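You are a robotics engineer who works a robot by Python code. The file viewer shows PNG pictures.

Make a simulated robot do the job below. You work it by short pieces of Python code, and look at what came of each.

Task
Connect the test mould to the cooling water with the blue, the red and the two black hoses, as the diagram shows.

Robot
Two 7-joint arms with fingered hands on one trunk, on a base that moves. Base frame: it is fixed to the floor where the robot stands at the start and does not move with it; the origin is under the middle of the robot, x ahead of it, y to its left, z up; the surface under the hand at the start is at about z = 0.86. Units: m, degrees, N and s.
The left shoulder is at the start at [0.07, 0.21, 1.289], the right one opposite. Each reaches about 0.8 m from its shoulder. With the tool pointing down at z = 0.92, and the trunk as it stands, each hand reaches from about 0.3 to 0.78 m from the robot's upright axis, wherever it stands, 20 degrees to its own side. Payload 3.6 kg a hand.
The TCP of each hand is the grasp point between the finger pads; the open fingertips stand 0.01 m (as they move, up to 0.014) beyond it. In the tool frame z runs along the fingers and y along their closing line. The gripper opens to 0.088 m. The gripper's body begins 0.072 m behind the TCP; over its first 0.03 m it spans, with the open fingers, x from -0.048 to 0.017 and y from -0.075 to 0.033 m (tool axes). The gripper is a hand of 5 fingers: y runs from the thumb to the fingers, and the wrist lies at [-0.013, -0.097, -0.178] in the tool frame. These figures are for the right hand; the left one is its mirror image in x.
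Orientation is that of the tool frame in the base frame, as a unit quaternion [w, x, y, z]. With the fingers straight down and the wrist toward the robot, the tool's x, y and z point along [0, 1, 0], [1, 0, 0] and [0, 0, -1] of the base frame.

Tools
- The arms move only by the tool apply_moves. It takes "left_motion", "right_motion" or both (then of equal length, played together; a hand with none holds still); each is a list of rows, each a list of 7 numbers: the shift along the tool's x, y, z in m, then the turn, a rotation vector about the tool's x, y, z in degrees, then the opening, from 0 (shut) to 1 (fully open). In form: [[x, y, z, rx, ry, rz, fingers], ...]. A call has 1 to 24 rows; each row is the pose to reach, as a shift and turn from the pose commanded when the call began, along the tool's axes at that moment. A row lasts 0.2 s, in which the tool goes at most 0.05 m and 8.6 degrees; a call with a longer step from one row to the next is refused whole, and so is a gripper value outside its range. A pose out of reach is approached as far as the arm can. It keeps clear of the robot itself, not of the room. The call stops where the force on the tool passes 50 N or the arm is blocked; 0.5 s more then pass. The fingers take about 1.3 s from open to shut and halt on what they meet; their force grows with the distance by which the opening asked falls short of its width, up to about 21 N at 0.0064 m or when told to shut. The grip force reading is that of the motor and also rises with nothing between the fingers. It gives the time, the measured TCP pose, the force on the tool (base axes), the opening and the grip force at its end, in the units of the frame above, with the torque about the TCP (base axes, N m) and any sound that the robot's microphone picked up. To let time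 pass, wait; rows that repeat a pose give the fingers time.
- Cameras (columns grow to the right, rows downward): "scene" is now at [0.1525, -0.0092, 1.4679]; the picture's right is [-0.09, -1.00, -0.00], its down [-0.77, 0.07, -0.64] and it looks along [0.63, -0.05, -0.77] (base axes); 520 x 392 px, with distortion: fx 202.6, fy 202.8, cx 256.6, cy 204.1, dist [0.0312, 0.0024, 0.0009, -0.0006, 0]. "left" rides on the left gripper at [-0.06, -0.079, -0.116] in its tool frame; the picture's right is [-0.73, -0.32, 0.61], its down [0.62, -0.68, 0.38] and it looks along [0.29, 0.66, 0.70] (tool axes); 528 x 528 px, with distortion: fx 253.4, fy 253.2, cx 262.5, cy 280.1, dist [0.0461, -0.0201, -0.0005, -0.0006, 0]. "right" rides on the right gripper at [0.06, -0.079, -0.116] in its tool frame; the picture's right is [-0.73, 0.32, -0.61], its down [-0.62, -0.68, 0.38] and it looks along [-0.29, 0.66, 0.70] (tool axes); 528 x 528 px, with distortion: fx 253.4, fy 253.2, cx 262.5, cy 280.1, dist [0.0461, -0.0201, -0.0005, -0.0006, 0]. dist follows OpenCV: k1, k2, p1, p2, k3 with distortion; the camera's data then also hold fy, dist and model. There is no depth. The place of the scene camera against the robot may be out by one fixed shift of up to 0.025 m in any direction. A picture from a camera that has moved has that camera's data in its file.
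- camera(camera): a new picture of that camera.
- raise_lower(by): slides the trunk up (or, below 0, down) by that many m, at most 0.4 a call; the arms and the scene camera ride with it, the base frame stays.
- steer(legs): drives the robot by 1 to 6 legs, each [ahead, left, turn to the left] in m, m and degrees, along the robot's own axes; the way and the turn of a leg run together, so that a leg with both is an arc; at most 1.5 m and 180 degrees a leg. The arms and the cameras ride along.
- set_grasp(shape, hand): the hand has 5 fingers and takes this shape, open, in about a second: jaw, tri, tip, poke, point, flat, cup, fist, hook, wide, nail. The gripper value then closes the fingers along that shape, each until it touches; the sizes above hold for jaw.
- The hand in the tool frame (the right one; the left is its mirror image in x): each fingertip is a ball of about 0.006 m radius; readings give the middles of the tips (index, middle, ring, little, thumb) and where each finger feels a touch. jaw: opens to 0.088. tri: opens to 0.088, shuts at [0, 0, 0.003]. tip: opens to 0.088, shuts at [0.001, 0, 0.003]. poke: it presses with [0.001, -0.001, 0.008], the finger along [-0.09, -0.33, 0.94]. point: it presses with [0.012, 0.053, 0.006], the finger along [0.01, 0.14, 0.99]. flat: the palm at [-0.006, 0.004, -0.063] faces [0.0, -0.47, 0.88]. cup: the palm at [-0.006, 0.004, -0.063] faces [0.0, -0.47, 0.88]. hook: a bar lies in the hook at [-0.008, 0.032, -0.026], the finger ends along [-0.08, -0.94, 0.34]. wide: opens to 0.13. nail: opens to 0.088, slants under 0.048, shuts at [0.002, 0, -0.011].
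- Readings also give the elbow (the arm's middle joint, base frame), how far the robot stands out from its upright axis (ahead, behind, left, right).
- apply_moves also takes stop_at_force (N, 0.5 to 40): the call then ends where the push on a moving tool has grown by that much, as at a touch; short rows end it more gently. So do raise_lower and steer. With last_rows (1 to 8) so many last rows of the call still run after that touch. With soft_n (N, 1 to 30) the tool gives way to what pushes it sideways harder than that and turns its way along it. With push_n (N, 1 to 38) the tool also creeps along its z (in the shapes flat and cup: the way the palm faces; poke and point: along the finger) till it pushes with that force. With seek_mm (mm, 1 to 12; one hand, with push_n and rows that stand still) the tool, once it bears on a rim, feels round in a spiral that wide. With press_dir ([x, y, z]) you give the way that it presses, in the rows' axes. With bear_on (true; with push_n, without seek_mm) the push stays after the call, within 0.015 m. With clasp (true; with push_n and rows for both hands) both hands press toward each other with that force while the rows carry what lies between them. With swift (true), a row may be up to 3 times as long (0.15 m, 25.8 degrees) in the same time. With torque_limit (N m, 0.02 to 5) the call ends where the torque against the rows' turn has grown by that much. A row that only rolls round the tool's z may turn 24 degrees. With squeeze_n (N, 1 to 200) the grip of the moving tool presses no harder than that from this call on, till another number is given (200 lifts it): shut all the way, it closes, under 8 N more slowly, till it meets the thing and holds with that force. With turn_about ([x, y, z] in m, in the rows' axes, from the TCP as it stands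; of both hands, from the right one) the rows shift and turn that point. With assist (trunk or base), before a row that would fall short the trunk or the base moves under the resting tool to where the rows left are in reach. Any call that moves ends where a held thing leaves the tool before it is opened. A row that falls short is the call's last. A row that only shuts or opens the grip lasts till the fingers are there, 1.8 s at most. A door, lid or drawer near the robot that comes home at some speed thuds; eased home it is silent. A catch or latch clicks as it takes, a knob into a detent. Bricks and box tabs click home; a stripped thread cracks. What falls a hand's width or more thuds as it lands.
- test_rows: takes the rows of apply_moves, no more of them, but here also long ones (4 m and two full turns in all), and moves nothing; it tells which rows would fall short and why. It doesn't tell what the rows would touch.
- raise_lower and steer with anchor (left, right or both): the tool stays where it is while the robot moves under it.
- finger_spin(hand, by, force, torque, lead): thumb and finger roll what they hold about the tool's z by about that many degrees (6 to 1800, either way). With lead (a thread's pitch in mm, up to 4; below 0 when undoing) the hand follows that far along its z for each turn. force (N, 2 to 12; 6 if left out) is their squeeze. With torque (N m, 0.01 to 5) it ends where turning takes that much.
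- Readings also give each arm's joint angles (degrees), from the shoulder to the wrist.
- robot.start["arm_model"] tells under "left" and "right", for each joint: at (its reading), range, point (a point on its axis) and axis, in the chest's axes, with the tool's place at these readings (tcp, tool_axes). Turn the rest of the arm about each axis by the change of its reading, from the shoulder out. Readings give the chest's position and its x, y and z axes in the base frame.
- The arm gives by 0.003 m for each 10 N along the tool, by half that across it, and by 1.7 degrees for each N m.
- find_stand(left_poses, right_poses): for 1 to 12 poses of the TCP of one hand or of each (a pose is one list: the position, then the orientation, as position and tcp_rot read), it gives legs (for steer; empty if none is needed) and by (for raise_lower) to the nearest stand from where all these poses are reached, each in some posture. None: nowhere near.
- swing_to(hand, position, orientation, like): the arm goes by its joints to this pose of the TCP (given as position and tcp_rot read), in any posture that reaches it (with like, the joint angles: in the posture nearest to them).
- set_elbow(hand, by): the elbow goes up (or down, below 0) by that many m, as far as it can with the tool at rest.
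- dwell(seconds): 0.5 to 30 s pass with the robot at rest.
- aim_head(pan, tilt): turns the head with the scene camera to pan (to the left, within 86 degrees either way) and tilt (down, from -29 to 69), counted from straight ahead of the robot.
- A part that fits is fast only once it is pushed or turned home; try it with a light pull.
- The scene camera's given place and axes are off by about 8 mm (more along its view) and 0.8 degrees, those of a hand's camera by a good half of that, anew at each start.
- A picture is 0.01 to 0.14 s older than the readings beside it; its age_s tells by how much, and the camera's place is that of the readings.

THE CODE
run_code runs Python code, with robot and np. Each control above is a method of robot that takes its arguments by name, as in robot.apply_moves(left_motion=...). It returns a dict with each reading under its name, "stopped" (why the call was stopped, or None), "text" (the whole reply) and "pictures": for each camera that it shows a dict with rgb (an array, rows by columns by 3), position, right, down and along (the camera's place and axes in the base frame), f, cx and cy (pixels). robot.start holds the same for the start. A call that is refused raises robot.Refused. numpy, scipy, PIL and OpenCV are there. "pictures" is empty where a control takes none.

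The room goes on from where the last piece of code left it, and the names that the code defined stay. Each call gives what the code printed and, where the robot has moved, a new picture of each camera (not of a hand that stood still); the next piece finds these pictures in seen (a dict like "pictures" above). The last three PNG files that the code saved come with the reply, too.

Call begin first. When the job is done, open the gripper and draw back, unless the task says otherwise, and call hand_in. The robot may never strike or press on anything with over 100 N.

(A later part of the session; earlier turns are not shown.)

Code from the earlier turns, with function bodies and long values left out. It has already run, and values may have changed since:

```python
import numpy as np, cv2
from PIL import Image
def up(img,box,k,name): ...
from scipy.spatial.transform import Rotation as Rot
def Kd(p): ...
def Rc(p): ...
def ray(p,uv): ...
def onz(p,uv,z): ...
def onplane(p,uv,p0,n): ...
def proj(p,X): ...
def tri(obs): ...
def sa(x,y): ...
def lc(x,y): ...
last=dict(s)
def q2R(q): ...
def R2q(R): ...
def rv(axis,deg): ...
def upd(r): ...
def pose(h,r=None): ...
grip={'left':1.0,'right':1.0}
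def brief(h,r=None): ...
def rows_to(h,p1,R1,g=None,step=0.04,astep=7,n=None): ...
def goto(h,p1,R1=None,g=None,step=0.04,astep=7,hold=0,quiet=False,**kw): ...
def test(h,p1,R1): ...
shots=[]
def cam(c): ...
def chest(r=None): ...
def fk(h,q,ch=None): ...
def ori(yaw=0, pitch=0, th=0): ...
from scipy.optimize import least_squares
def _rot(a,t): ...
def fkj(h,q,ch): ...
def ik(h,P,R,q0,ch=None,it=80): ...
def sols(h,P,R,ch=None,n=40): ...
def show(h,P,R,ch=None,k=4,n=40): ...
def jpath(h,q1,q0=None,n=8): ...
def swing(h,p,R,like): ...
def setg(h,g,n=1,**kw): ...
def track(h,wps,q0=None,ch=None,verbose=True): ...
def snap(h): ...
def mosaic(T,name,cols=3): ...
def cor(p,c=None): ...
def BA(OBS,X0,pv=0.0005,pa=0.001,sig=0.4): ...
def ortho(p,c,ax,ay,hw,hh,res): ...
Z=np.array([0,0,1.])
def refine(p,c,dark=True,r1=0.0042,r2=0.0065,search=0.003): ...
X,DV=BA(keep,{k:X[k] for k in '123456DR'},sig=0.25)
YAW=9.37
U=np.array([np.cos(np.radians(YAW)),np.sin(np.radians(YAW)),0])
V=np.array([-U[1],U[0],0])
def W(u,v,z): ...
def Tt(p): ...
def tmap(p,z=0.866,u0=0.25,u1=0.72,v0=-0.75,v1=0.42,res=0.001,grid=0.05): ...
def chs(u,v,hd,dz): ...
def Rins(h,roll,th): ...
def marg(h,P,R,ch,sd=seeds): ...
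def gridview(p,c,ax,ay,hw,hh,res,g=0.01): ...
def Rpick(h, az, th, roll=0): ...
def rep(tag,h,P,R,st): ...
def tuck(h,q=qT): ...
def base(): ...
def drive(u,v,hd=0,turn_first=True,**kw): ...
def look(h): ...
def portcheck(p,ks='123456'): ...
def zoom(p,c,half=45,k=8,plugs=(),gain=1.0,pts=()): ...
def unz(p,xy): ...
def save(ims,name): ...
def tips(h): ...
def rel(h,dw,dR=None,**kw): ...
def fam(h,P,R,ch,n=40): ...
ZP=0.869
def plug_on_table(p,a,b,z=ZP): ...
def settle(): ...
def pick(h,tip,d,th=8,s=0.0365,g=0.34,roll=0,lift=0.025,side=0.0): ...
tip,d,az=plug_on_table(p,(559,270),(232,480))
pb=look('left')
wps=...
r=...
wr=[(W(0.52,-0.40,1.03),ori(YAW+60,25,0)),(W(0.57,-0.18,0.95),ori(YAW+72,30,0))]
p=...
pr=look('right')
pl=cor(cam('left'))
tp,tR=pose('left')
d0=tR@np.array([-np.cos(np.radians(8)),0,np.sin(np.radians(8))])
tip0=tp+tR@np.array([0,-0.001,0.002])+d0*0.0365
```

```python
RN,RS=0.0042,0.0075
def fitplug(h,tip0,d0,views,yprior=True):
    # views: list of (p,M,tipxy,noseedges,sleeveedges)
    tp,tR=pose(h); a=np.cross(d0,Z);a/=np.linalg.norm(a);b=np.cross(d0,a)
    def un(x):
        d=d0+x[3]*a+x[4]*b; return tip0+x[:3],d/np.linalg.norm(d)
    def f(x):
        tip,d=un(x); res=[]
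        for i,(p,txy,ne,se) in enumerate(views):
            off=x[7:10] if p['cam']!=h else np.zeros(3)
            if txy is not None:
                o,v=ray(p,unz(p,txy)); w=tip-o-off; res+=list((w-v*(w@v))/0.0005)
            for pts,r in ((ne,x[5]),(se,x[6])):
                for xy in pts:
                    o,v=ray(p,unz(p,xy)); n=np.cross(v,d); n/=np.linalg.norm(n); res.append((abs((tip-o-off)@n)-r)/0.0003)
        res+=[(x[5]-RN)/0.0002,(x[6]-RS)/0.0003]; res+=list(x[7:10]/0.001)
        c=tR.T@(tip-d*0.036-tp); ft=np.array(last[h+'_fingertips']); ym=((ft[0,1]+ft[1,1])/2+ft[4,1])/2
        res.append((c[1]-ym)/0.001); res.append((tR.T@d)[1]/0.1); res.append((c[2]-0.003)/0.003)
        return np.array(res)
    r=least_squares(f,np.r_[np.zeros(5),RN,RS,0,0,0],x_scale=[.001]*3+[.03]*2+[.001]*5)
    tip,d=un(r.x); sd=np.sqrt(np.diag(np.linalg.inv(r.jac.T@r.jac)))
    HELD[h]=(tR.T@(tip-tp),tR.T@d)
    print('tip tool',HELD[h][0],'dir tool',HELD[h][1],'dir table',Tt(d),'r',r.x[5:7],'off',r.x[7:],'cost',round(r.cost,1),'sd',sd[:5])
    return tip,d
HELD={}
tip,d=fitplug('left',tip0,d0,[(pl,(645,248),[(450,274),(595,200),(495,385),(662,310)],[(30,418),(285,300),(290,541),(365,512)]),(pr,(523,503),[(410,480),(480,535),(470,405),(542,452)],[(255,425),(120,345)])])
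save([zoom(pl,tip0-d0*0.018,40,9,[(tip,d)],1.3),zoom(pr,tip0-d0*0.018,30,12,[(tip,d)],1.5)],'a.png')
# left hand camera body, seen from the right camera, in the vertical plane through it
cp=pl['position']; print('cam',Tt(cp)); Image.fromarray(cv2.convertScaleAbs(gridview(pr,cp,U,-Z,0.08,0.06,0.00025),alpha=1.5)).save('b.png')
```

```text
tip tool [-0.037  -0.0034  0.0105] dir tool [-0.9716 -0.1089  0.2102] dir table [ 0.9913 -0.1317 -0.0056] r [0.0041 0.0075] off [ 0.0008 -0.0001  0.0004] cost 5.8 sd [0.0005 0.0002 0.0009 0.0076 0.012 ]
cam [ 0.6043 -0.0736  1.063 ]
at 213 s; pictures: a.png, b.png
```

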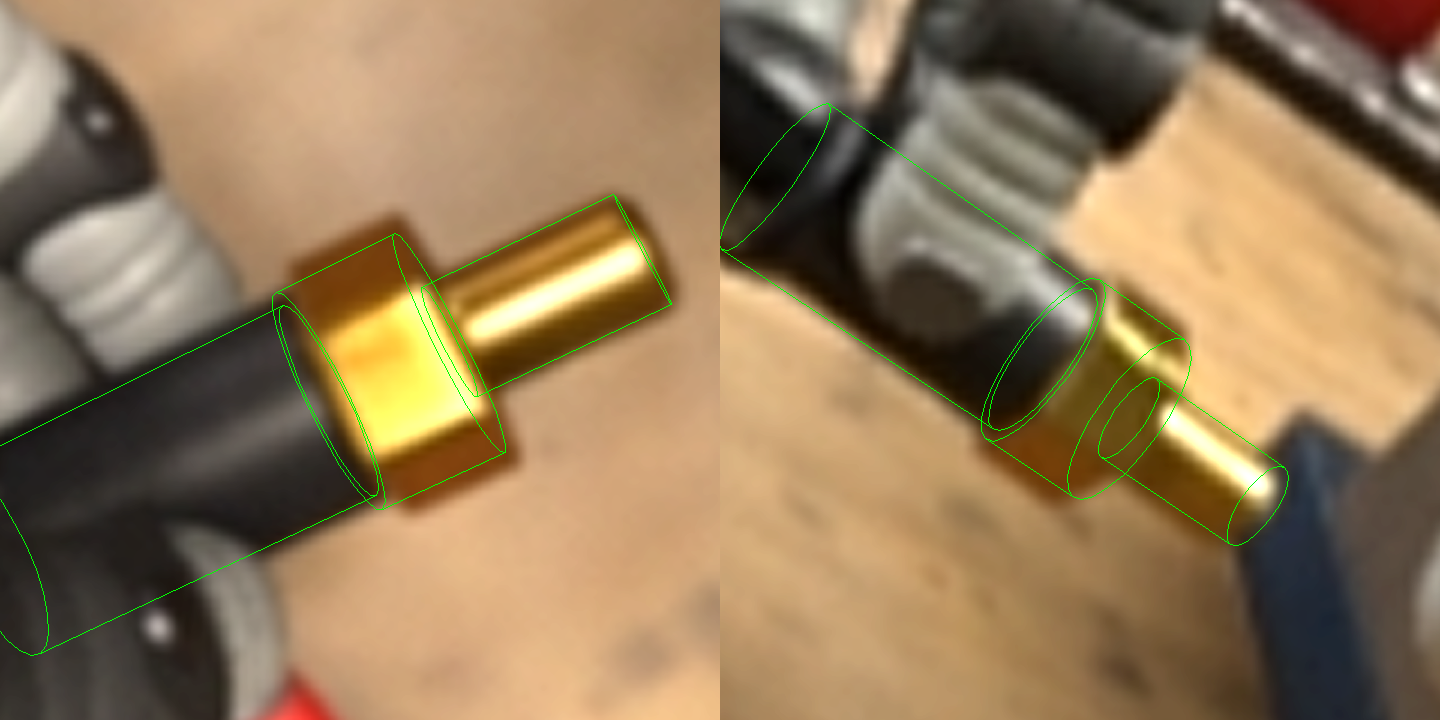

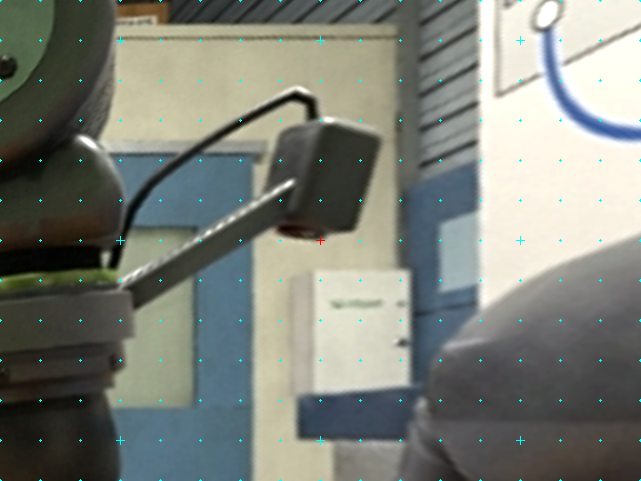

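```python
def align_R(h,R0=None):
    R0=pose(h)[1] if R0 is None else R0
    d=R0@HELD[h][1]; ax=np.cross(d,U); s_=np.linalg.norm(ax)
    return R0 if s_<1e-6 else rv(ax,np.degrees(np.arctan2(s_,d@U)))@R0
def nose(h):
    p,R=pose(h); return p+R@HELD[h][0],R@HELD[h][1]
def nose_to(h,P,R=None,**kw):
    R=align_R(h) if R is None else R
    return goto(h,P-R@HELD[h][0],R,**kw)
def nstat(h,k):
    t,d=nose(h); print('nose-port mm',np.round(Tt(t-X[k])*1000,1),'dir',Tt(d),'F',np.round(Tt(last[h+'_force']),1),'w',last[h+'_grip_width'],'stop',last['stopped'])
goto('right',W(0.58,-0.20,0.95),ori(YAW+48,25,0))
nose_to('left',X['4']-U*0.02,step=0.02); settle(); nose_to('left',X['4']-U*0.004,step=0.005,stop_at_force=3); settle(); nstat('left','4')
pr=look('right'); pl=cor(cam('left')); portcheck(pr,'456')
t,d=nose('left')
save([zoom(pl,t-d*0.018,40,9,[(t,d)],1.3),zoom(pr,t-d*0.005,30,12,[(t,d)],1.5,pts=[X['4']])],'a.png')
```

```text
right p [ 0.6054 -0.1041  0.951 ] F [-0.2, 0.6, -0.7] T [-0.01, 0.0, 0.0] w 0.0161 gf 0.0 q [42.1, 7.6, -83.7, 78.8, -12.6, -37.1, 67.5] stop None
left p [0.5952 0.024  0.9141] F [-0.2, 0.5, 0.0] T [0.0, 0.02, -0.02] w 0.0089 gf 16.1 q [40.5, 43.1, -58.2, 77.4, 50.8, -72.9, 122.1] stop None
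left p [0.6113 0.026  0.9159] F [-0.6, 1.5, -0.9] T [-0.05, -0.02, -0.02] w 0.0089 gf 15.9 q [45.2, 41.2, -62.6, 72.6, 53.6, -72.1, 120.6] stop None
nose-port mm [-4.5 -0.1  0.8] dir [ 1.     -0.0056 -0.0041] F [-0.3  0.9  1. ] w 0.0089 stop None
port dev (v,z) mm {'4': array([-0.1,  0.1]), '5': array([ 0.9, -0.4]), '6': array([3.1, 5.3])}
at 219 s; pictures: scene, right, left, a.png
```

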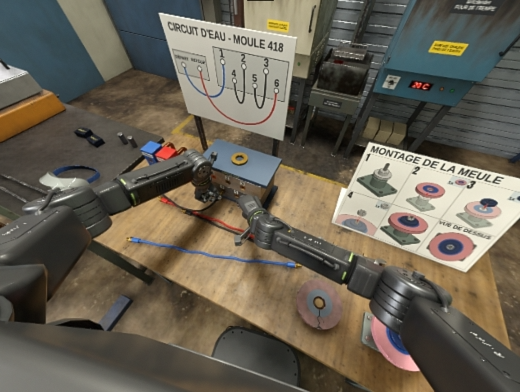

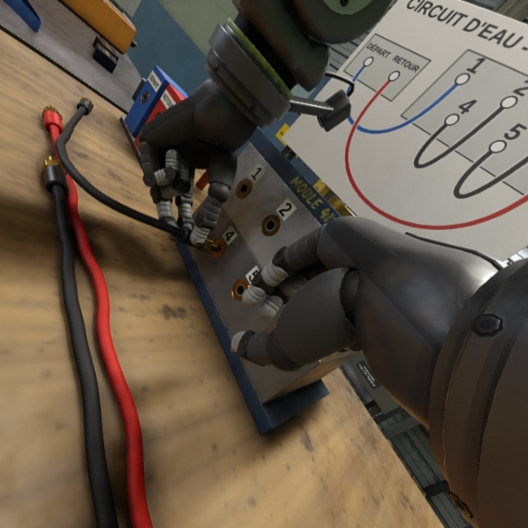

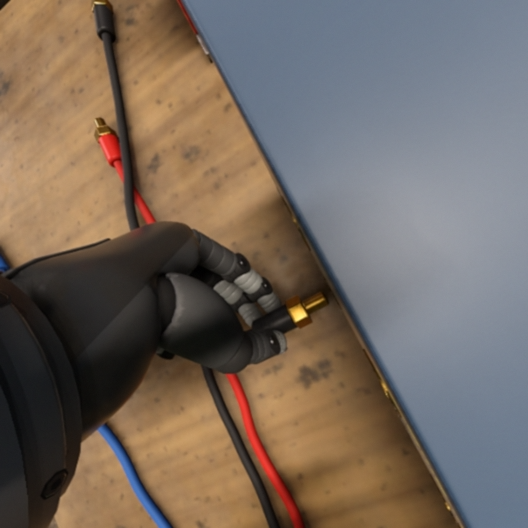

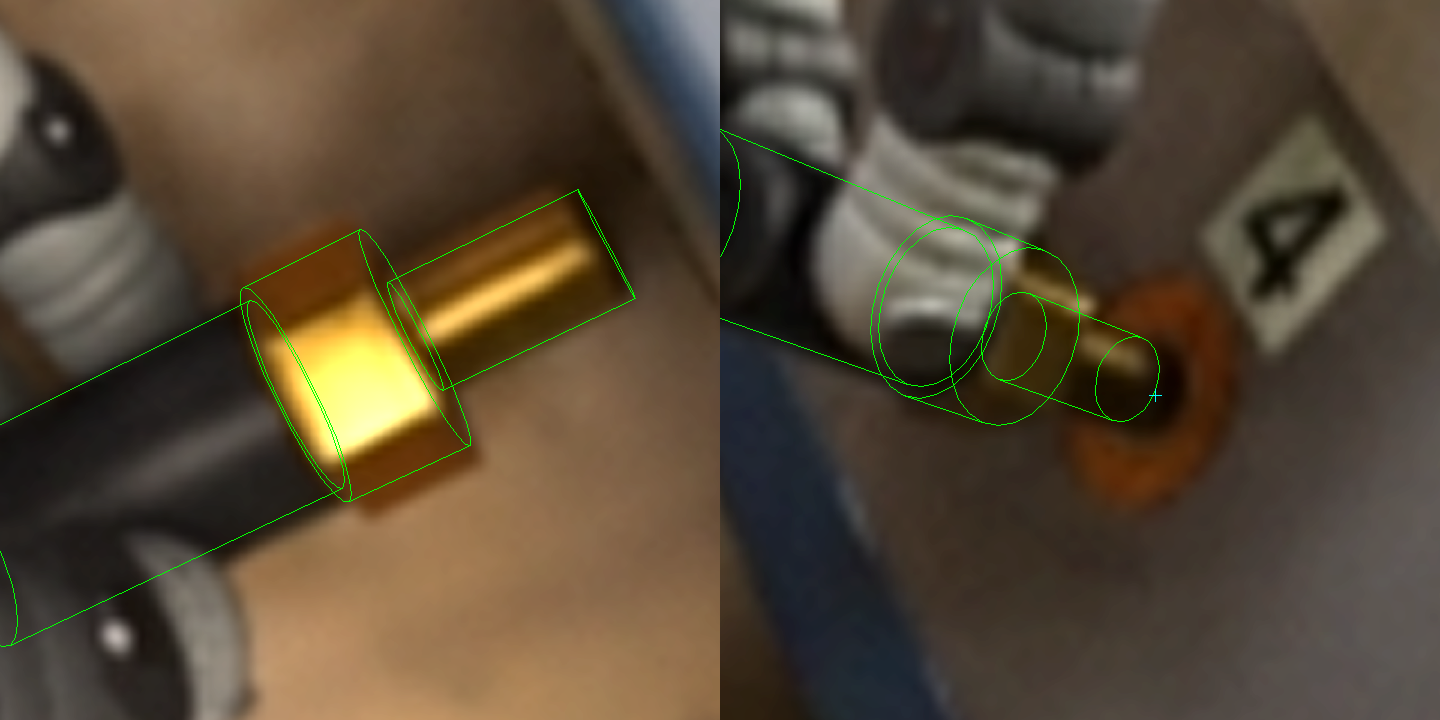

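```python
def sound(r):
    return [l for l in r['text'].split('\n') if any(w in l.lower() for w in ('sound','click','heard','thud','snap','seek','sank','sunk','leant','felt'))]
r=nose_to('left',X['4']+U*0.014,step=0.001,stop_at_force=4,quiet=True); nstat('left','4'); print(sound(r),r.get('left_touch'))
pr=look('right'); pl=cor(cam('left')); nstat('left','4')
t,d=nose('left')
save([zoom(pl,t-d*0.018,40,9,[(t,d)],1.3),zoom(pr,X['4']-U*0.005,30,12,[(t,d)],1.5,pts=[X['4']])],'a.png')
```

```text
!! err 0.0147 0.4 stopped in row 9 (left hand): the force on the tool changed by as much as was asked; the commanded pose now lies on the row's line, as far along as the tool got
nose-port mm [-0.7 -0.6  0.3] dir [ 1.     -0.0053 -0.0041] F [-3.   0.2 -0.4] w 0.0099 stop stopped in row 9 (left hand): the force on the tool changed by as much as was asked; the commanded pose now lies on the row's line, as far along as the tool got
[] [[-0.0074, 0.0058, 0.004], [0.0083, 0.0083, 0.0026], None, None, [0.0009, -0.0087, 0.0033]]
nose-port mm [-0.7 -0.6  0.3] dir [ 1.     -0.0053 -0.0041] F [-2.9  0.1  0.7] w 0.0095 stop None
at 222 s; pictures: scene, left, a.png
```

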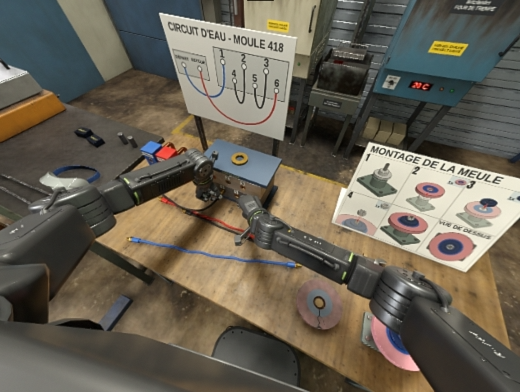

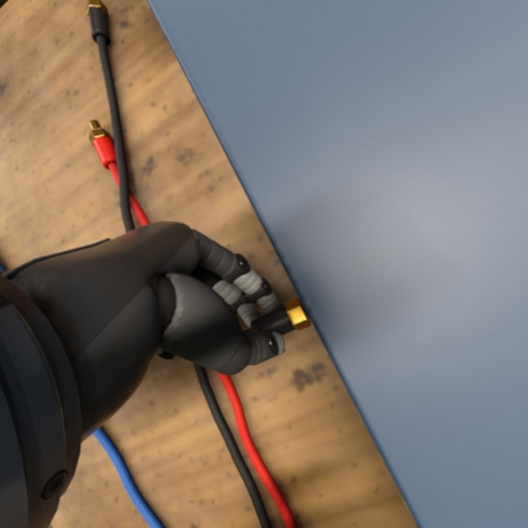

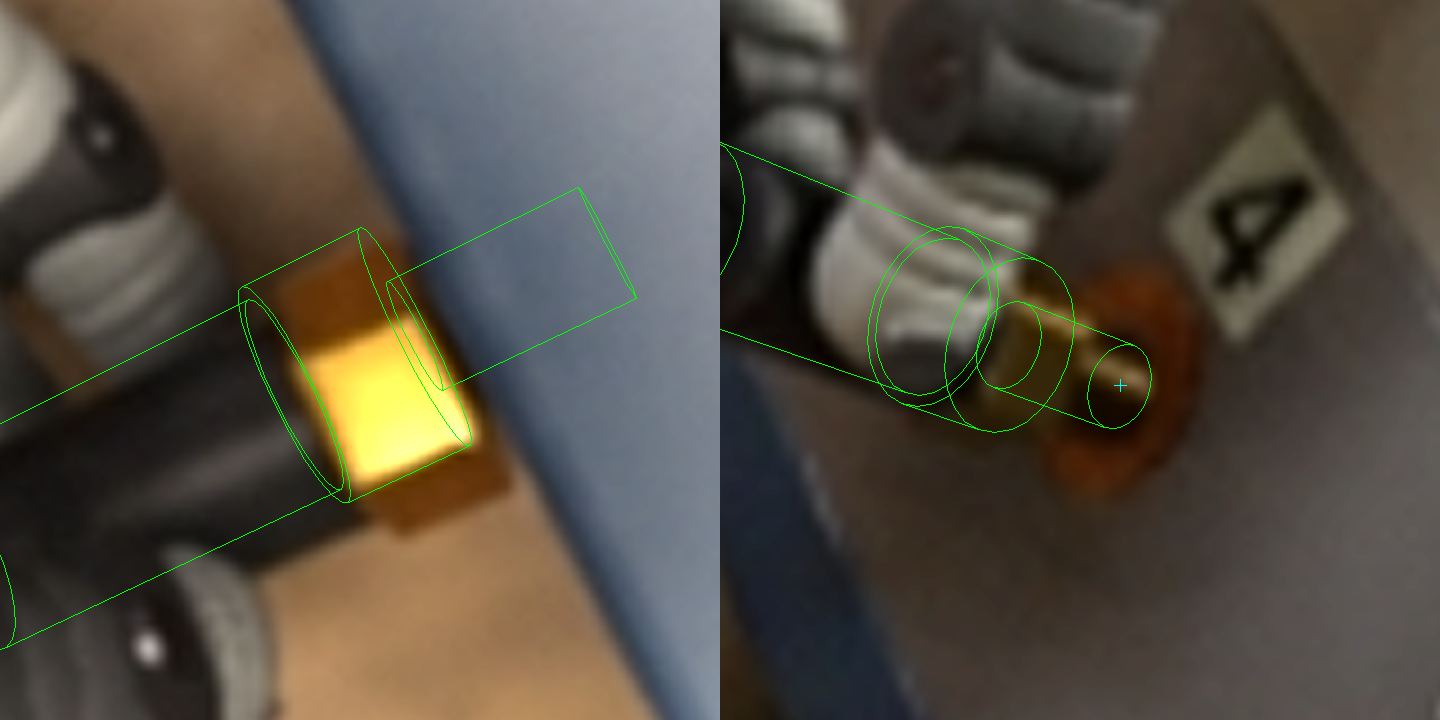

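```python
for p in shots[-14:]:
    if p['cam']=='scene': continue
    tp,tR=p['tool']; print(p['id'],p['cam'],tR.T@(p['position']-tp)*1000,tR.T@p['along'])
print(last['text'])
L3=[p for p in shots if p['cam']=='left'][-3:]
save([cv2.resize(cv2.convertScaleAbs(p['rgb'][270:360,240:340],alpha=1.4),None,fx=5,fy=5,interpolation=cv2.INTER_CUBIC) for p in L3],'a.png')
```

```text
54 right [  61.504   -78.8284 -117.8329] [-0.2904  0.6566  0.6961]
55 right [  61.1626  -78.2046 -116.3042] [-0.2907  0.6568  0.6957]
56 right [  61.2607  -78.1882 -116.2943] [-0.2906  0.6568  0.6958]
57 right [  59.026   -77.0535 -117.226 ] [-0.2903  0.6569  0.6958]
58 right [  59.9373  -78.2925 -116.5052] [-0.2922  0.6562  0.6955]
60 left [ -59.2945  -78.5686 -115.1547] [0.2913 0.6566 0.6957]
61 left [ -58.8502  -77.8917 -116.5541] [0.2902 0.6568 0.696 ]
62 right [  60.704   -77.8977 -116.7505] [-0.292   0.657   0.6949]
63 left [ -60.6415  -76.5066 -117.2741] [0.2877 0.6569 0.697 ]
64 right [  61.3315  -77.8646 -116.0707] [-0.2884  0.6565  0.697 ]
65 left [ -59.65    -78.2633 -118.535 ] [0.2913 0.6581 0.6943]
66 right [  61.5257  -77.7354 -116.0545] [-0.29    0.6561  0.6969]
67 left [ -61.2079  -78.0696 -115.5352] [0.2903 0.6563 0.6965]
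t: 222.4
left_position: [0.6151, 0.0262, 0.9154]
left_tcp_rot: [0.106, -0.158, 0.943, -0.272]
left_force: [-2.9, -0.4, 0.7]
left_mean force: [-3.19, -0.26, -0.03]
left_ft_torque: [0.04, -0.03, -0.02]
left_grip_width: 0.0095
left_grip_force: 16.1
left_shape: tri
left_fingertips: [[-0.0081, 0.0086, 0.0029], [0.0072, 0.0114, 0.0029], [0.021, -0.0043, -0.0553], [0.0318, -0.0038, -0.0594], [0.0008, -0.0123, 0.0021]]
left_touch: [[-0.0065, 0.0062, 0.0038], [0.0086, 0.0082, 0.0031], -, -, [0.001, -0.0087, 0.0028]]
left_joint angles: [45.7, 39.9, -62.4, 70.4, 53.5, -71.9, 119.7]
left_elbow: [0.2969, 0.0369, 1.2004]
right_position: [0.6051, -0.1041, 0.9511]
right_tcp_rot: [0.061, 0.273, 0.937, 0.209]
right_force: [-0.1, 0.5, 0.4]
right_mean force: [0.14, -0.13, -0.26]
right_ft_torque: [0.0, 0.0, -0.03]
right_grip_width: 0.0161
right_grip_force: 0.0
right_shape: tri
right_fingertips: [[0.0071, 0.0151, 0.0043], [-0.0071, 0.0151, 0.0033], [-0.0211, -0.0054, -0.046], [-0.031, -0.0075, -0.0516], [-0.0004, -0.0154, 0.0027]]
right_joint angles: [42.2, 7.6, -83.8, 78.9, -12.6, -37.1, 67.5]
right_elbow: [0.5121, -0.534, 1.1413]
trunk travel left (down, up): [-0.903, 0.037]
robot x, y, heading: [0.177, -0.4151, 19.4]
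stands out: [0.619, 0.267, 0.463, 0.284]
chest position: [0.1813, -0.4133, 1.3674]
chest axes: [[0.944, 0.3299, -0.0024], [-0.3299, 0.944, -0.0014], [0.0018, 0.0021, 1.0]]
head pan, tilt: [15.0, 54.9]
stops so far: 1
at 222 s; pictures: a.png
```

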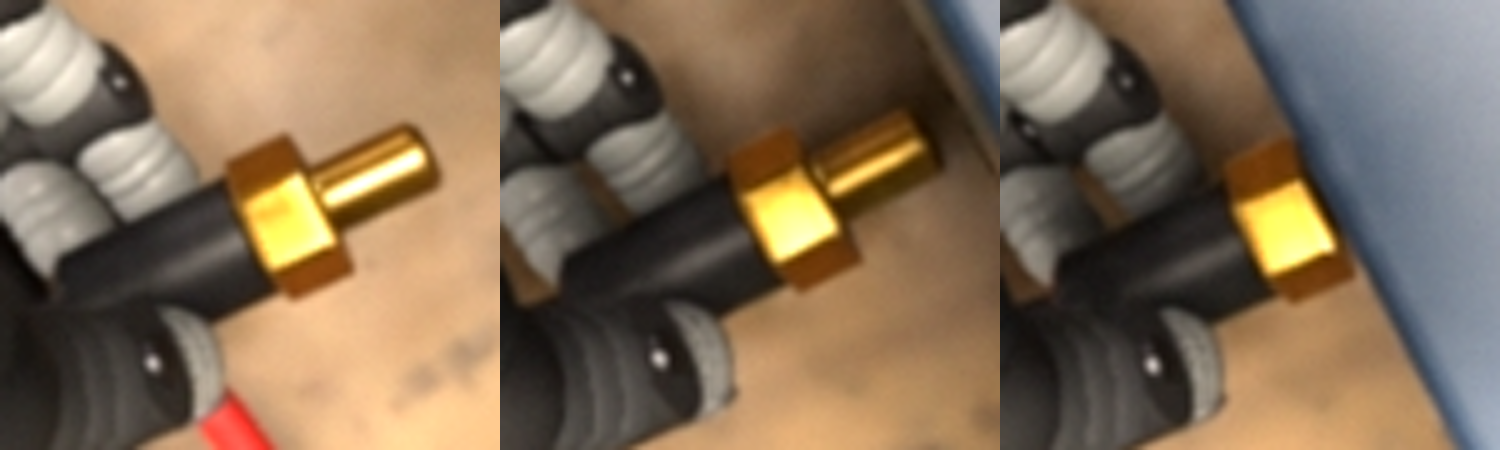

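```python
MOUNT={}
for h in ('left','right'):
    ps=[p for p in shots if p['cam']==h]
    t=np.array([p['tool'][1].T@(p['position']-p['tool'][0]) for p in ps]); Rm=Rot.from_matrix([p['tool'][1].T@Rc(p) for p in ps]).mean().as_matrix()
    MOUNT[h]=(np.median(t,0),Rm); print(h,np.median(t,0),t.std(0))
def true_pose(h):
    p=cam(h); R=Rc(p)@MOUNT[h][1].T; P=p['position']-R@MOUNT[h][0]
    last[h+'_position']=list(P); last[h+'_tcp_rot']=R2q(R); p['tool']=(P,R)
    return cor(p)
def look(h):
    settle(); return true_pose(h)
pl=true_pose('left'); nstat('left','4')
def push(h,n,seek=None,rows=3,**kw):
    pd=pose(h)[1].T@U
    if seek: kw['seek_mm']=seek
    r=upd(robot.apply_moves(**{h+'_motion':[[0,0,0,0,0,0,grip[h]]]*rows},push_n=n,press_dir=[float(x) for x in pd],**kw)); return r
r=push('left',12,seek=3); print(r['text'])
pr=look('right'); pl=true_pose('left'); nstat('left','4')
t,d=nose('left')
save([zoom(pl,t-d*0.018,40,9,[(t,d)],1.3),zoom(pr,X['4']-U*0.005,30,12,[(t,d)],1.5,pts=[X['4']])],'a.png')
```

```text
left [-0.0593 -0.0783 -0.1166] [0.0009 0.0008 0.0009]
right [ 0.0597 -0.0791 -0.1176] [0.0009 0.001  0.0007]
nose-port mm [ 1.3 -0.7 -0.5] dir [ 1.     -0.0049 -0.0044] F [-2.9  0.1  0.7] w 0.0095 stop None
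t: 239.3
left_position: [0.619, 0.0294, 0.9136]
left_tcp_rot: [0.088, -0.167, 0.943, -0.273]
left_force: [-8.7, -1.1, 1.0]
left_mean force: [-5.64, -0.57, 0.34]
left_ft_torque: [-0.02, -0.02, -0.08]
left_grip_width: 0.0098
left_grip_force: 16.1
left_shape: tri
left_fingertips: [[-0.0057, 0.0092, 0.0026], [0.0086, 0.0116, 0.0034], [0.021, -0.0043, -0.0553], [0.0318, -0.0038, -0.0594], [0.0016, -0.0117, 0.0016]]
left_touch: [[-0.0058, 0.0056, 0.0044], [0.0086, 0.0086, 0.0033], -, -, [0.0021, -0.0077, 0.0028]]
left_joint angles: [46.5, 37.5, -61.1, 65.9, 53.9, -74.1, 117.1]
left_elbow: [0.3065, 0.028, 1.1967]
right_position: [0.6044, -0.1043, 0.9515]
right_tcp_rot: [0.061, 0.273, 0.937, 0.209]
right_force: [-0.4, -0.2, -0.2]
right_mean force: [-0.08, 0.09, 0.08]
right_ft_torque: [-0.01, 0.0, -0.02]
right_grip_width: 0.0161
right_grip_force: 0.1
right_shape: tri
right_fingertips: [[0.0071, 0.0151, 0.0043], [-0.0071, 0.0151, 0.0033], [-0.0211, -0.0054, -0.046], [-0.031, -0.0075, -0.0516], [-0.0004, -0.0154, 0.0027]]
right_joint angles: [42.2, 7.6, -83.8, 78.7, -12.5, -37.0, 67.5]
right_elbow: [0.5121, -0.534, 1.1413]
left joints allow a turn about the tool's z of: [70.0, -40.0]
the left tool went since the first touch: [0.0019, 0.0023, -0.0019]
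trunk travel left (down, up): [-0.903, 0.037]
robot x, y, heading: [0.177, -0.4151, 19.4]
stands out: [0.629, 0.267, 0.452, 0.284]
chest position: [0.1789, -0.413, 1.3668]
chest axes: [[0.944, 0.3299, -0.001], [-0.3299, 0.944, -0.0014], [0.0005, 0.0017, 1.0]]
head pan, tilt: [15.0, 54.9]
stops so far: 1
nose-port mm [ 4.7  2.5 -2. ] dir [ 0.999   0.0027 -0.0438] F [-8.4  0.7  1.4] w 0.0098 stop None
at 240 s; pictures: scene, a.png
```

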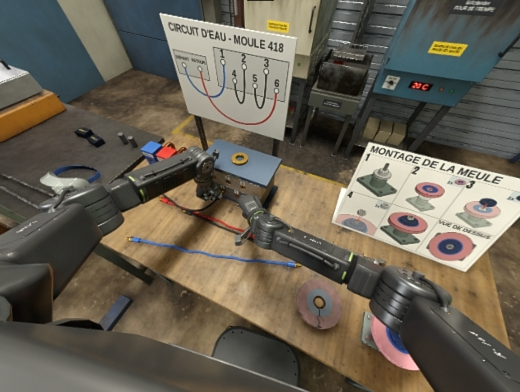

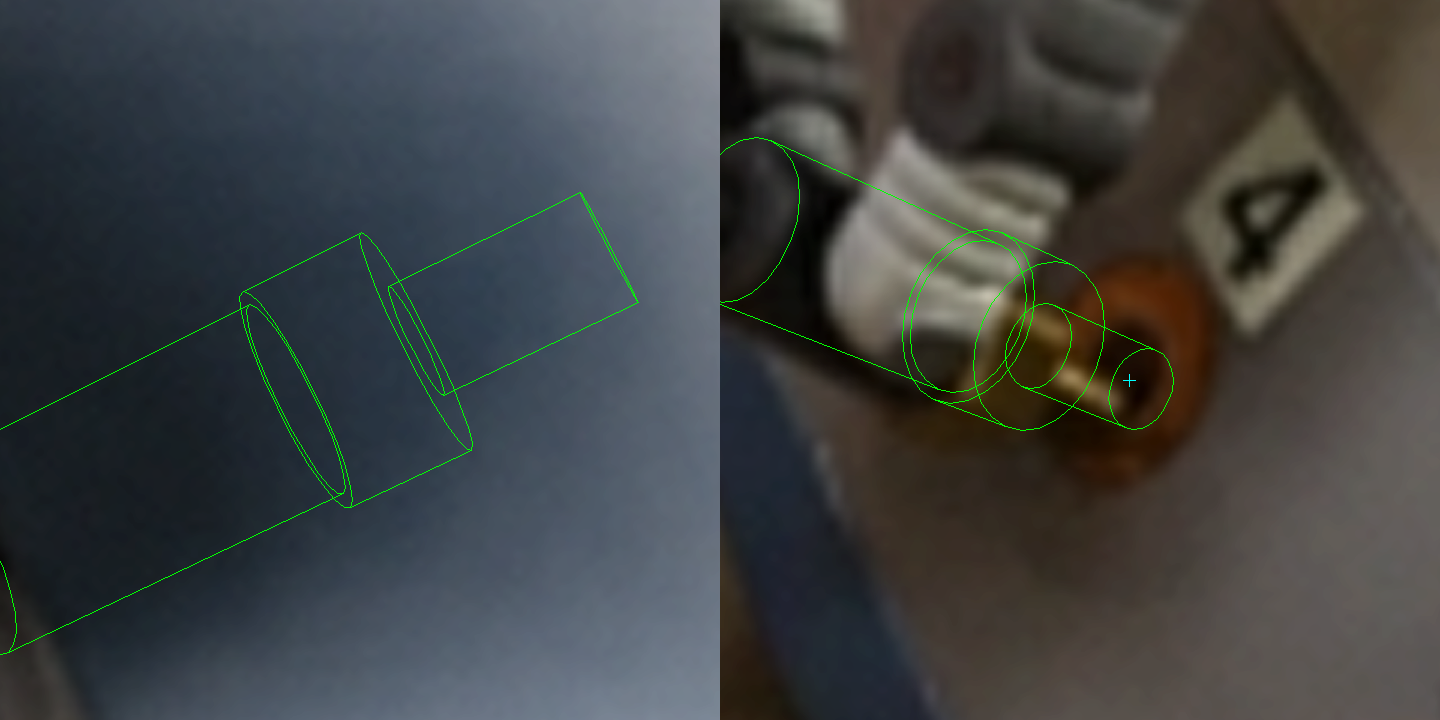

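```python
R=rv(V,-2.3)@pose('left')[1]
rel('left',[-0.010,0,0],step=0.004,quiet=True); pl=look('left')
nose_to('left',X['4']-U*0.025,step=0.01)
goto('right',W(0.575,-0.165,0.925),ori(YAW+55,35,0))
pr=look('right'); pl=true_pose('left'); nstat('left','4'); portcheck(pr,'45'); portcheck(pl,'45')
t,d=nose('left')
save([zoom(pl,t-d*0.008,40,9,[],1.3,pts=[X['4']]),zoom(pr,t-d*0.005,36,10,[],1.7,pts=[X['4']])],'a.png')
```

```text
left p [0.5889 0.0198 0.9165] F [0.2, -0.5, -0.5] T [0.01, 0.01, -0.01] w 0.0102 gf 16.1 q [43.6, 45.6, -64.4, 79.2, 54.4, -71.0, 124.6] stop None
  !! err 0.0039 0.1 None
right p [ 0.5929 -0.0694  0.9257] F [-0.4, -0.1, -0.2] T [-0.04, -0.01, 0.0] w 0.0161 gf 0.0 q [31.8, 0.2, -72.7, 63.9, -41.9, -16.9, 77.5] stop None
nose-port mm [-26.3   0.6   2.2] dir [ 1.      0.0005 -0.003 ] F [-0.7 -0.1 -0.6] w 0.0101 stop None
port dev (v,z) mm {'4': array([-0.6, -1.1]), '5': array([ 0.4, -1.3])}
port dev (v,z) mm {'4': array([-2.6, -2.6]), '5': array([2.6, 5.3])}
at 245 s; pictures: scene, right, left, a.png
```

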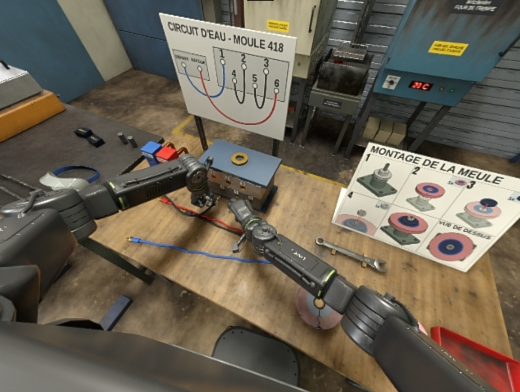

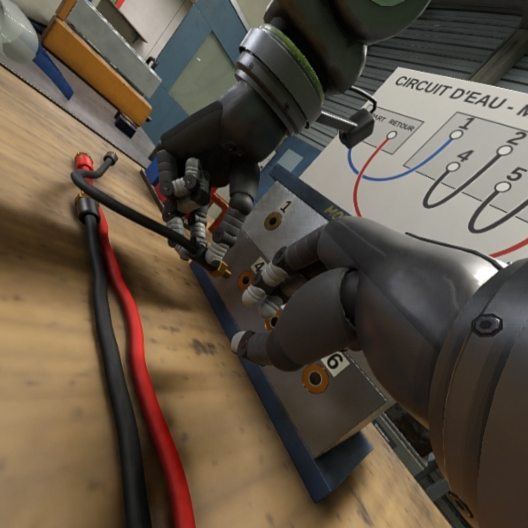

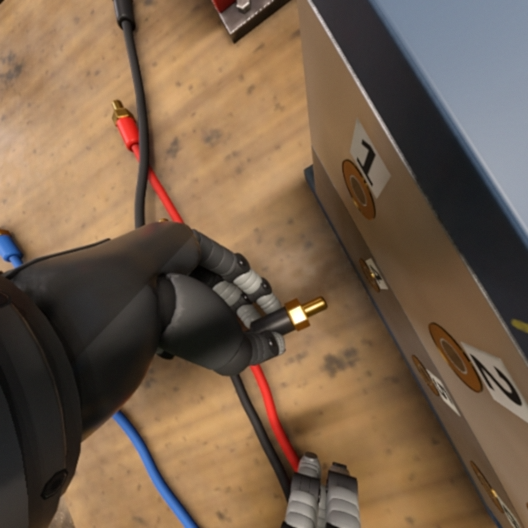

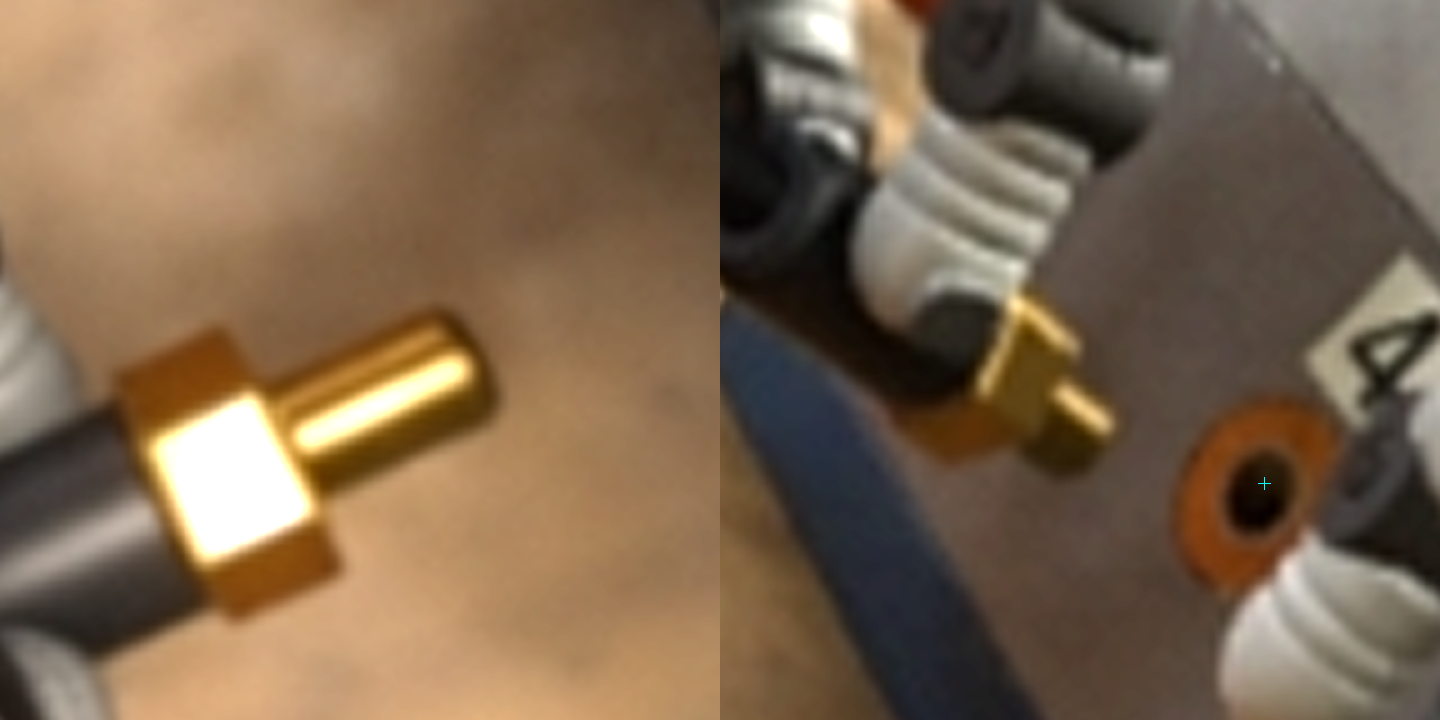

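```python
def patches(p,ks):
    T=[]
    for k in ks:
        t=cv2.convertScaleAbs(ortho(p,X[k],-V,-Z,0.018,0.018,0.00015),alpha=1.5)
        cv2.circle(t,(120,120),int(0.011/0.00015),(0,255,0),1);cv2.circle(t,(120,120),int(0.0045/0.00015),(0,255,0),1); T.append(t)
    return T
save(patches(pl,'1245')+patches(pr,'46'),'b.png')
tip,d=fitplug('left',t,d,[(pl,(470,352),[(280,386),(420,313),(330,493),(482,418)],[(10,455),(108,405),(105,655),(205,605)]),(pr,(368,447),[(348,380),(392,412),(300,448),(335,473)],[(160,402),(60,335)])])
print(Tt(tip-X['4']))
save([zoom(pl,t-d*0.008,40,9,[(tip,d)],1.3,pts=[X['4']]),zoom(pr,t-d*0.005,36,10,[(tip,d)],1.7,pts=[X['4']])],'a.png')
```

```text
tip tool [-0.0343 -0.0027  0.0162] dir tool [-0.9509 -0.0531  0.3048] dir table [ 0.9934 -0.0072 -0.1143] r [0.004  0.0075] off [-0.0006  0.0007  0.0006] cost 3.2 sd [0.0005 0.0002 0.0009 0.0087 0.0102]
[-0.0278 -0.0023 -0.0033]
at 245 s; pictures: b.png, a.png
```

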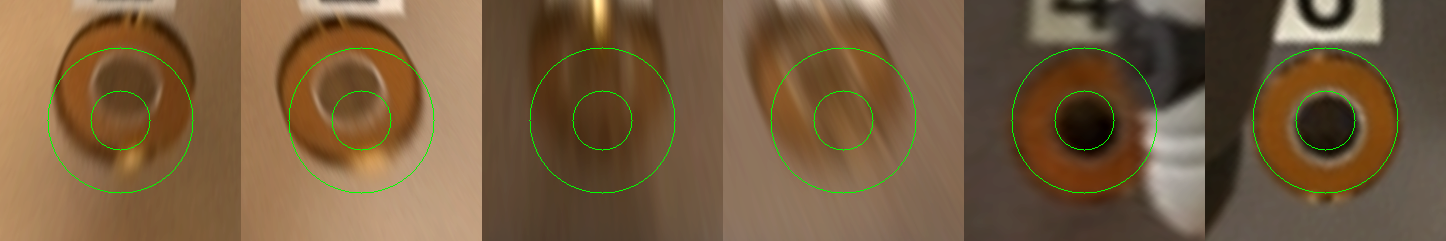

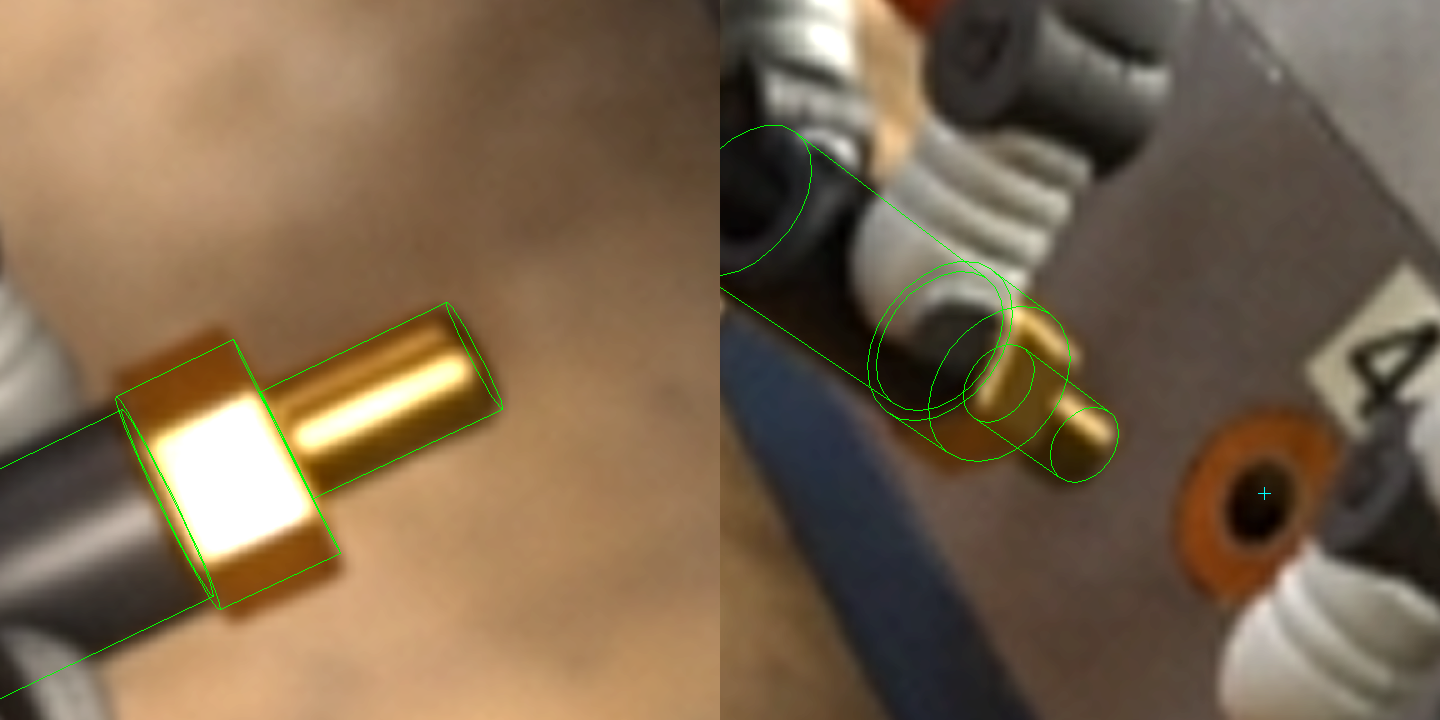

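```python
def ringfind(p,k,search=0.012):
    res=0.0002; hw=0.0145+search
    t=ortho(p,X[k],-V,-Z,hw,hw,res).astype(np.float32)
    g=(t[...,0]-t[...,2])/(t.sum(2)+30)
    if k=='R': g=(t[...,1]-t[...,2])/(t.sum(2)+30)
    n=int(0.0145/res); yy,xx=np.mgrid[-n:n+1,-n:n+1]; rr=np.hypot(xx,yy)*res
    a=((rr>0.006)&(rr<0.0105)).astype(np.float32); b=(((rr>0.0115)&(rr<0.0145))|(rr<0.005)).astype(np.float32); kk=a/a.sum()-b/b.sum()
    m=cv2.matchTemplate(g,kk,cv2.TM_CCORR); j,i=np.unravel_index(m.argmax(),m.shape)
    return X[k]-V*((i+n)*res-hw)-Z*((j+n)*res-hw),float(m.max())
def register(p,ks,mode='ring',quiet=False):
    uv=[];pts=[]
    for k in ks:
        if mode=='ring': c,sc=ringfind(p,k)
        else: c,sc=refine(p,X[k],search=0.004),0
        uv.append(proj(p,c)); pts.append(X[k])
    uv=np.array(uv)
    def f(x):
        q=dict(p); q['position']=p['position']+x
        return np.r_[(np.atleast_2d(proj(q,pts))-uv).ravel()/0.4,x/0.0012]
    r=least_squares(f,np.zeros(3),x_scale=0.001,loss='soft_l1'); q=dict(p); q['position']=p['position']+r.x
    if 'tool' in p: q['tool']=(p['tool'][0]+r.x,p['tool'][1])
    if not quiet: print('reg',p['cam'],np.round(Tt(r.x)*1000,1),'res px',np.round(r.fun[:-3]*0.4,1))
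    return q
def use(h,p):
    last[h+'_position']=list(p['tool'][0]); last[h+'_tcp_rot']=R2q(p['tool'][1])
ql=register(pl,'124'); qr=register(pr,'46','dark'); qr2=register(pr,'46')
nose_to('left',X['4']-U*0.022,step=0.01)
pr=look('right'); pl=true_pose('left')
pl=register(pl,'124'); pr=register(pr,'46','dark'); use('left',pl); nstat('left','4')
t,d=nose('left')
save([zoom(pl,t-d*0.015,40,9,[(t,d)],1.3,pts=[X['4']]),zoom(pr,t-d*0.005,36,10,[(t,d)],1.7,pts=[X['4']])],'a.png')
```

```text
reg left [-1.  -0.4 -0.8] res px [-0.4  0.1  0.1 -0.2  0.4  0.2]
reg right [-0.2  0.3  1.1] res px [-0.  -0.1  0.  -0. ]
reg right [0.5 0.4 0.8] res px [ 0.3 -0.1 -0.1 -0. ]
left p [0.5955 0.0257 0.9158] F [0.8, 0.0, -0.2] T [-0.01, 0.01, 0.0] w 0.0098 gf 16.1 q [40.7, 47.7, -63.4, 82.3, 50.2, -64.1, 127.9] stop None
reg left [ 0.2  0.2 -1.3] res px [-0.1  0.1  0.1 -0.1 -0.  -0. ]
reg right [0.  0.4 1.2] res px [ 0.1 -0.1 -0.   0. ]
nose-port mm [-22.3   0.1  -1. ] dir [1.     0.004  0.0054] F [ 0.7 -0.6 -0.2] w 0.0095 stop None
at 246 s; pictures: scene, left, a.png
```

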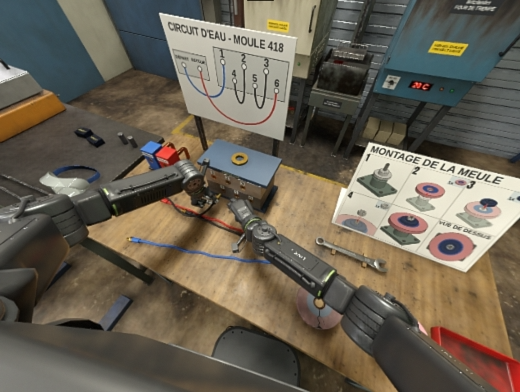

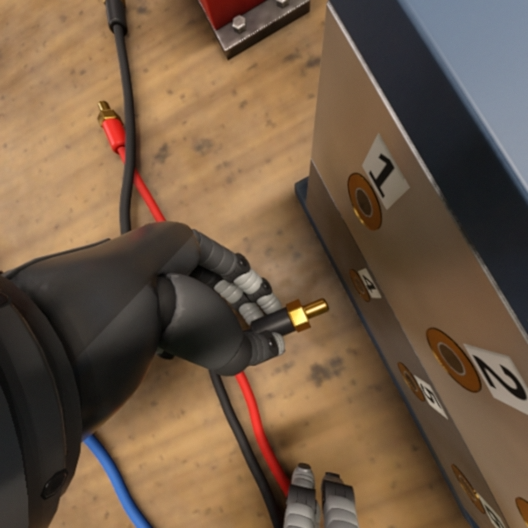

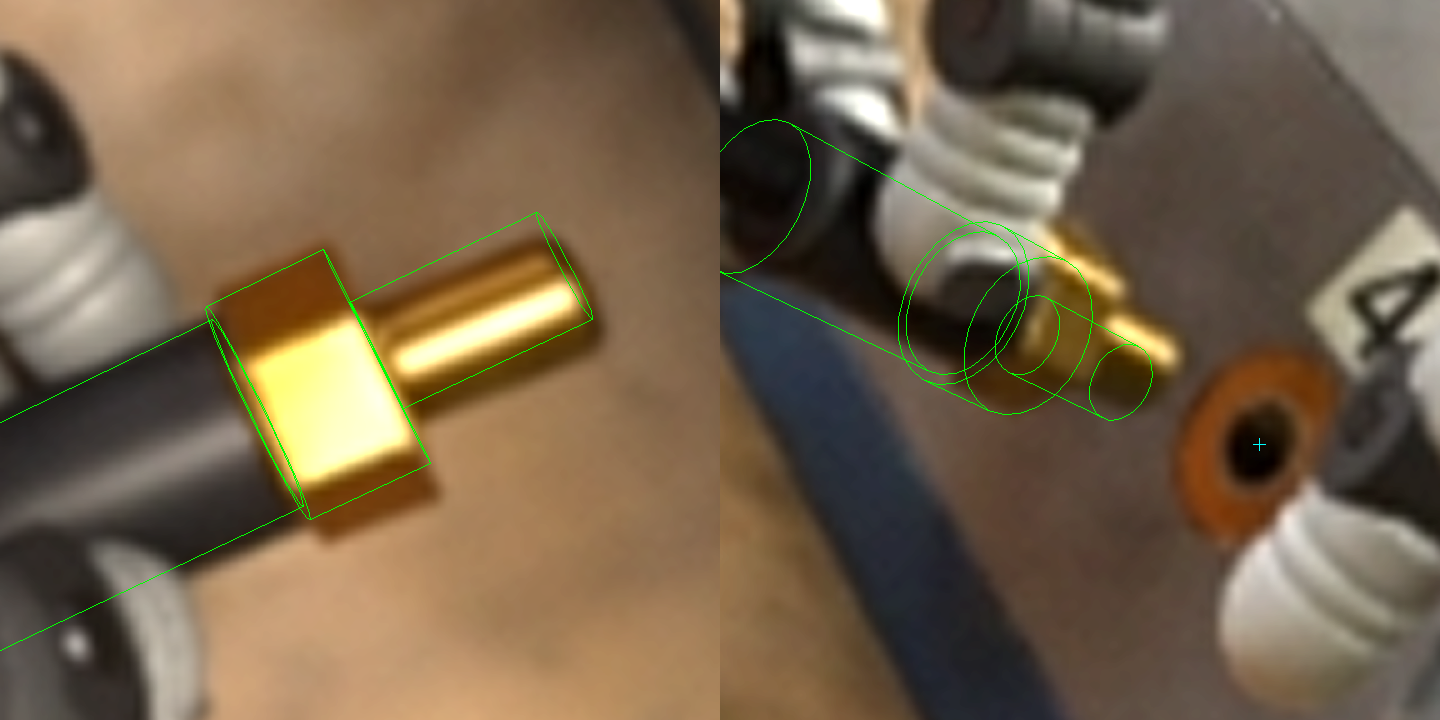

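```python
def brass(im):
    t=im.astype(np.float32); R,G,B=t[...,0],t[...,1],t[...,2]
    sat=(R-B)/(R+12); hue=(G-B)/(R-B+3)
    return sat,hue
T=[]
for p,hf,k in ((pl,40,4),(pr,32,5)):
    im=zoom(p,t-d*0.01,hf,k); sat,hue=brass(im)
    T.append(np.vstack([im,cv2.applyColorMap(np.uint8(np.clip(sat,0,1)*255),cv2.COLORMAP_TURBO)[...,::-1],cv2.applyColorMap(np.uint8(np.clip(hue,0,1)*255),cv2.COLORMAP_TURBO)[...,::-1]]))
save(T,'a.png')
```

```text
code52:4: RuntimeWarning: divide by zero encountered in divide
  sat=(R-B)/(R+12); hue=(G-B)/(R-B+3)
code52:4: RuntimeWarning: invalid value encountered in divide
  sat=(R-B)/(R+12); hue=(G-B)/(R-B+3)
code52:9: RuntimeWarning: invalid value encountered in cast
  T.append(np.vstack([im,cv2.applyColorMap(np.uint8(np.clip(sat,0,1)*255),cv2.COLORMAP_TURBO)[...,::-1],cv2.applyColorMap(np.uint8(np.clip(hue,0,1)*255),cv2.COLORMAP_TURBO)[...,::-1]]))
at 246 s; pictures: a.png
```

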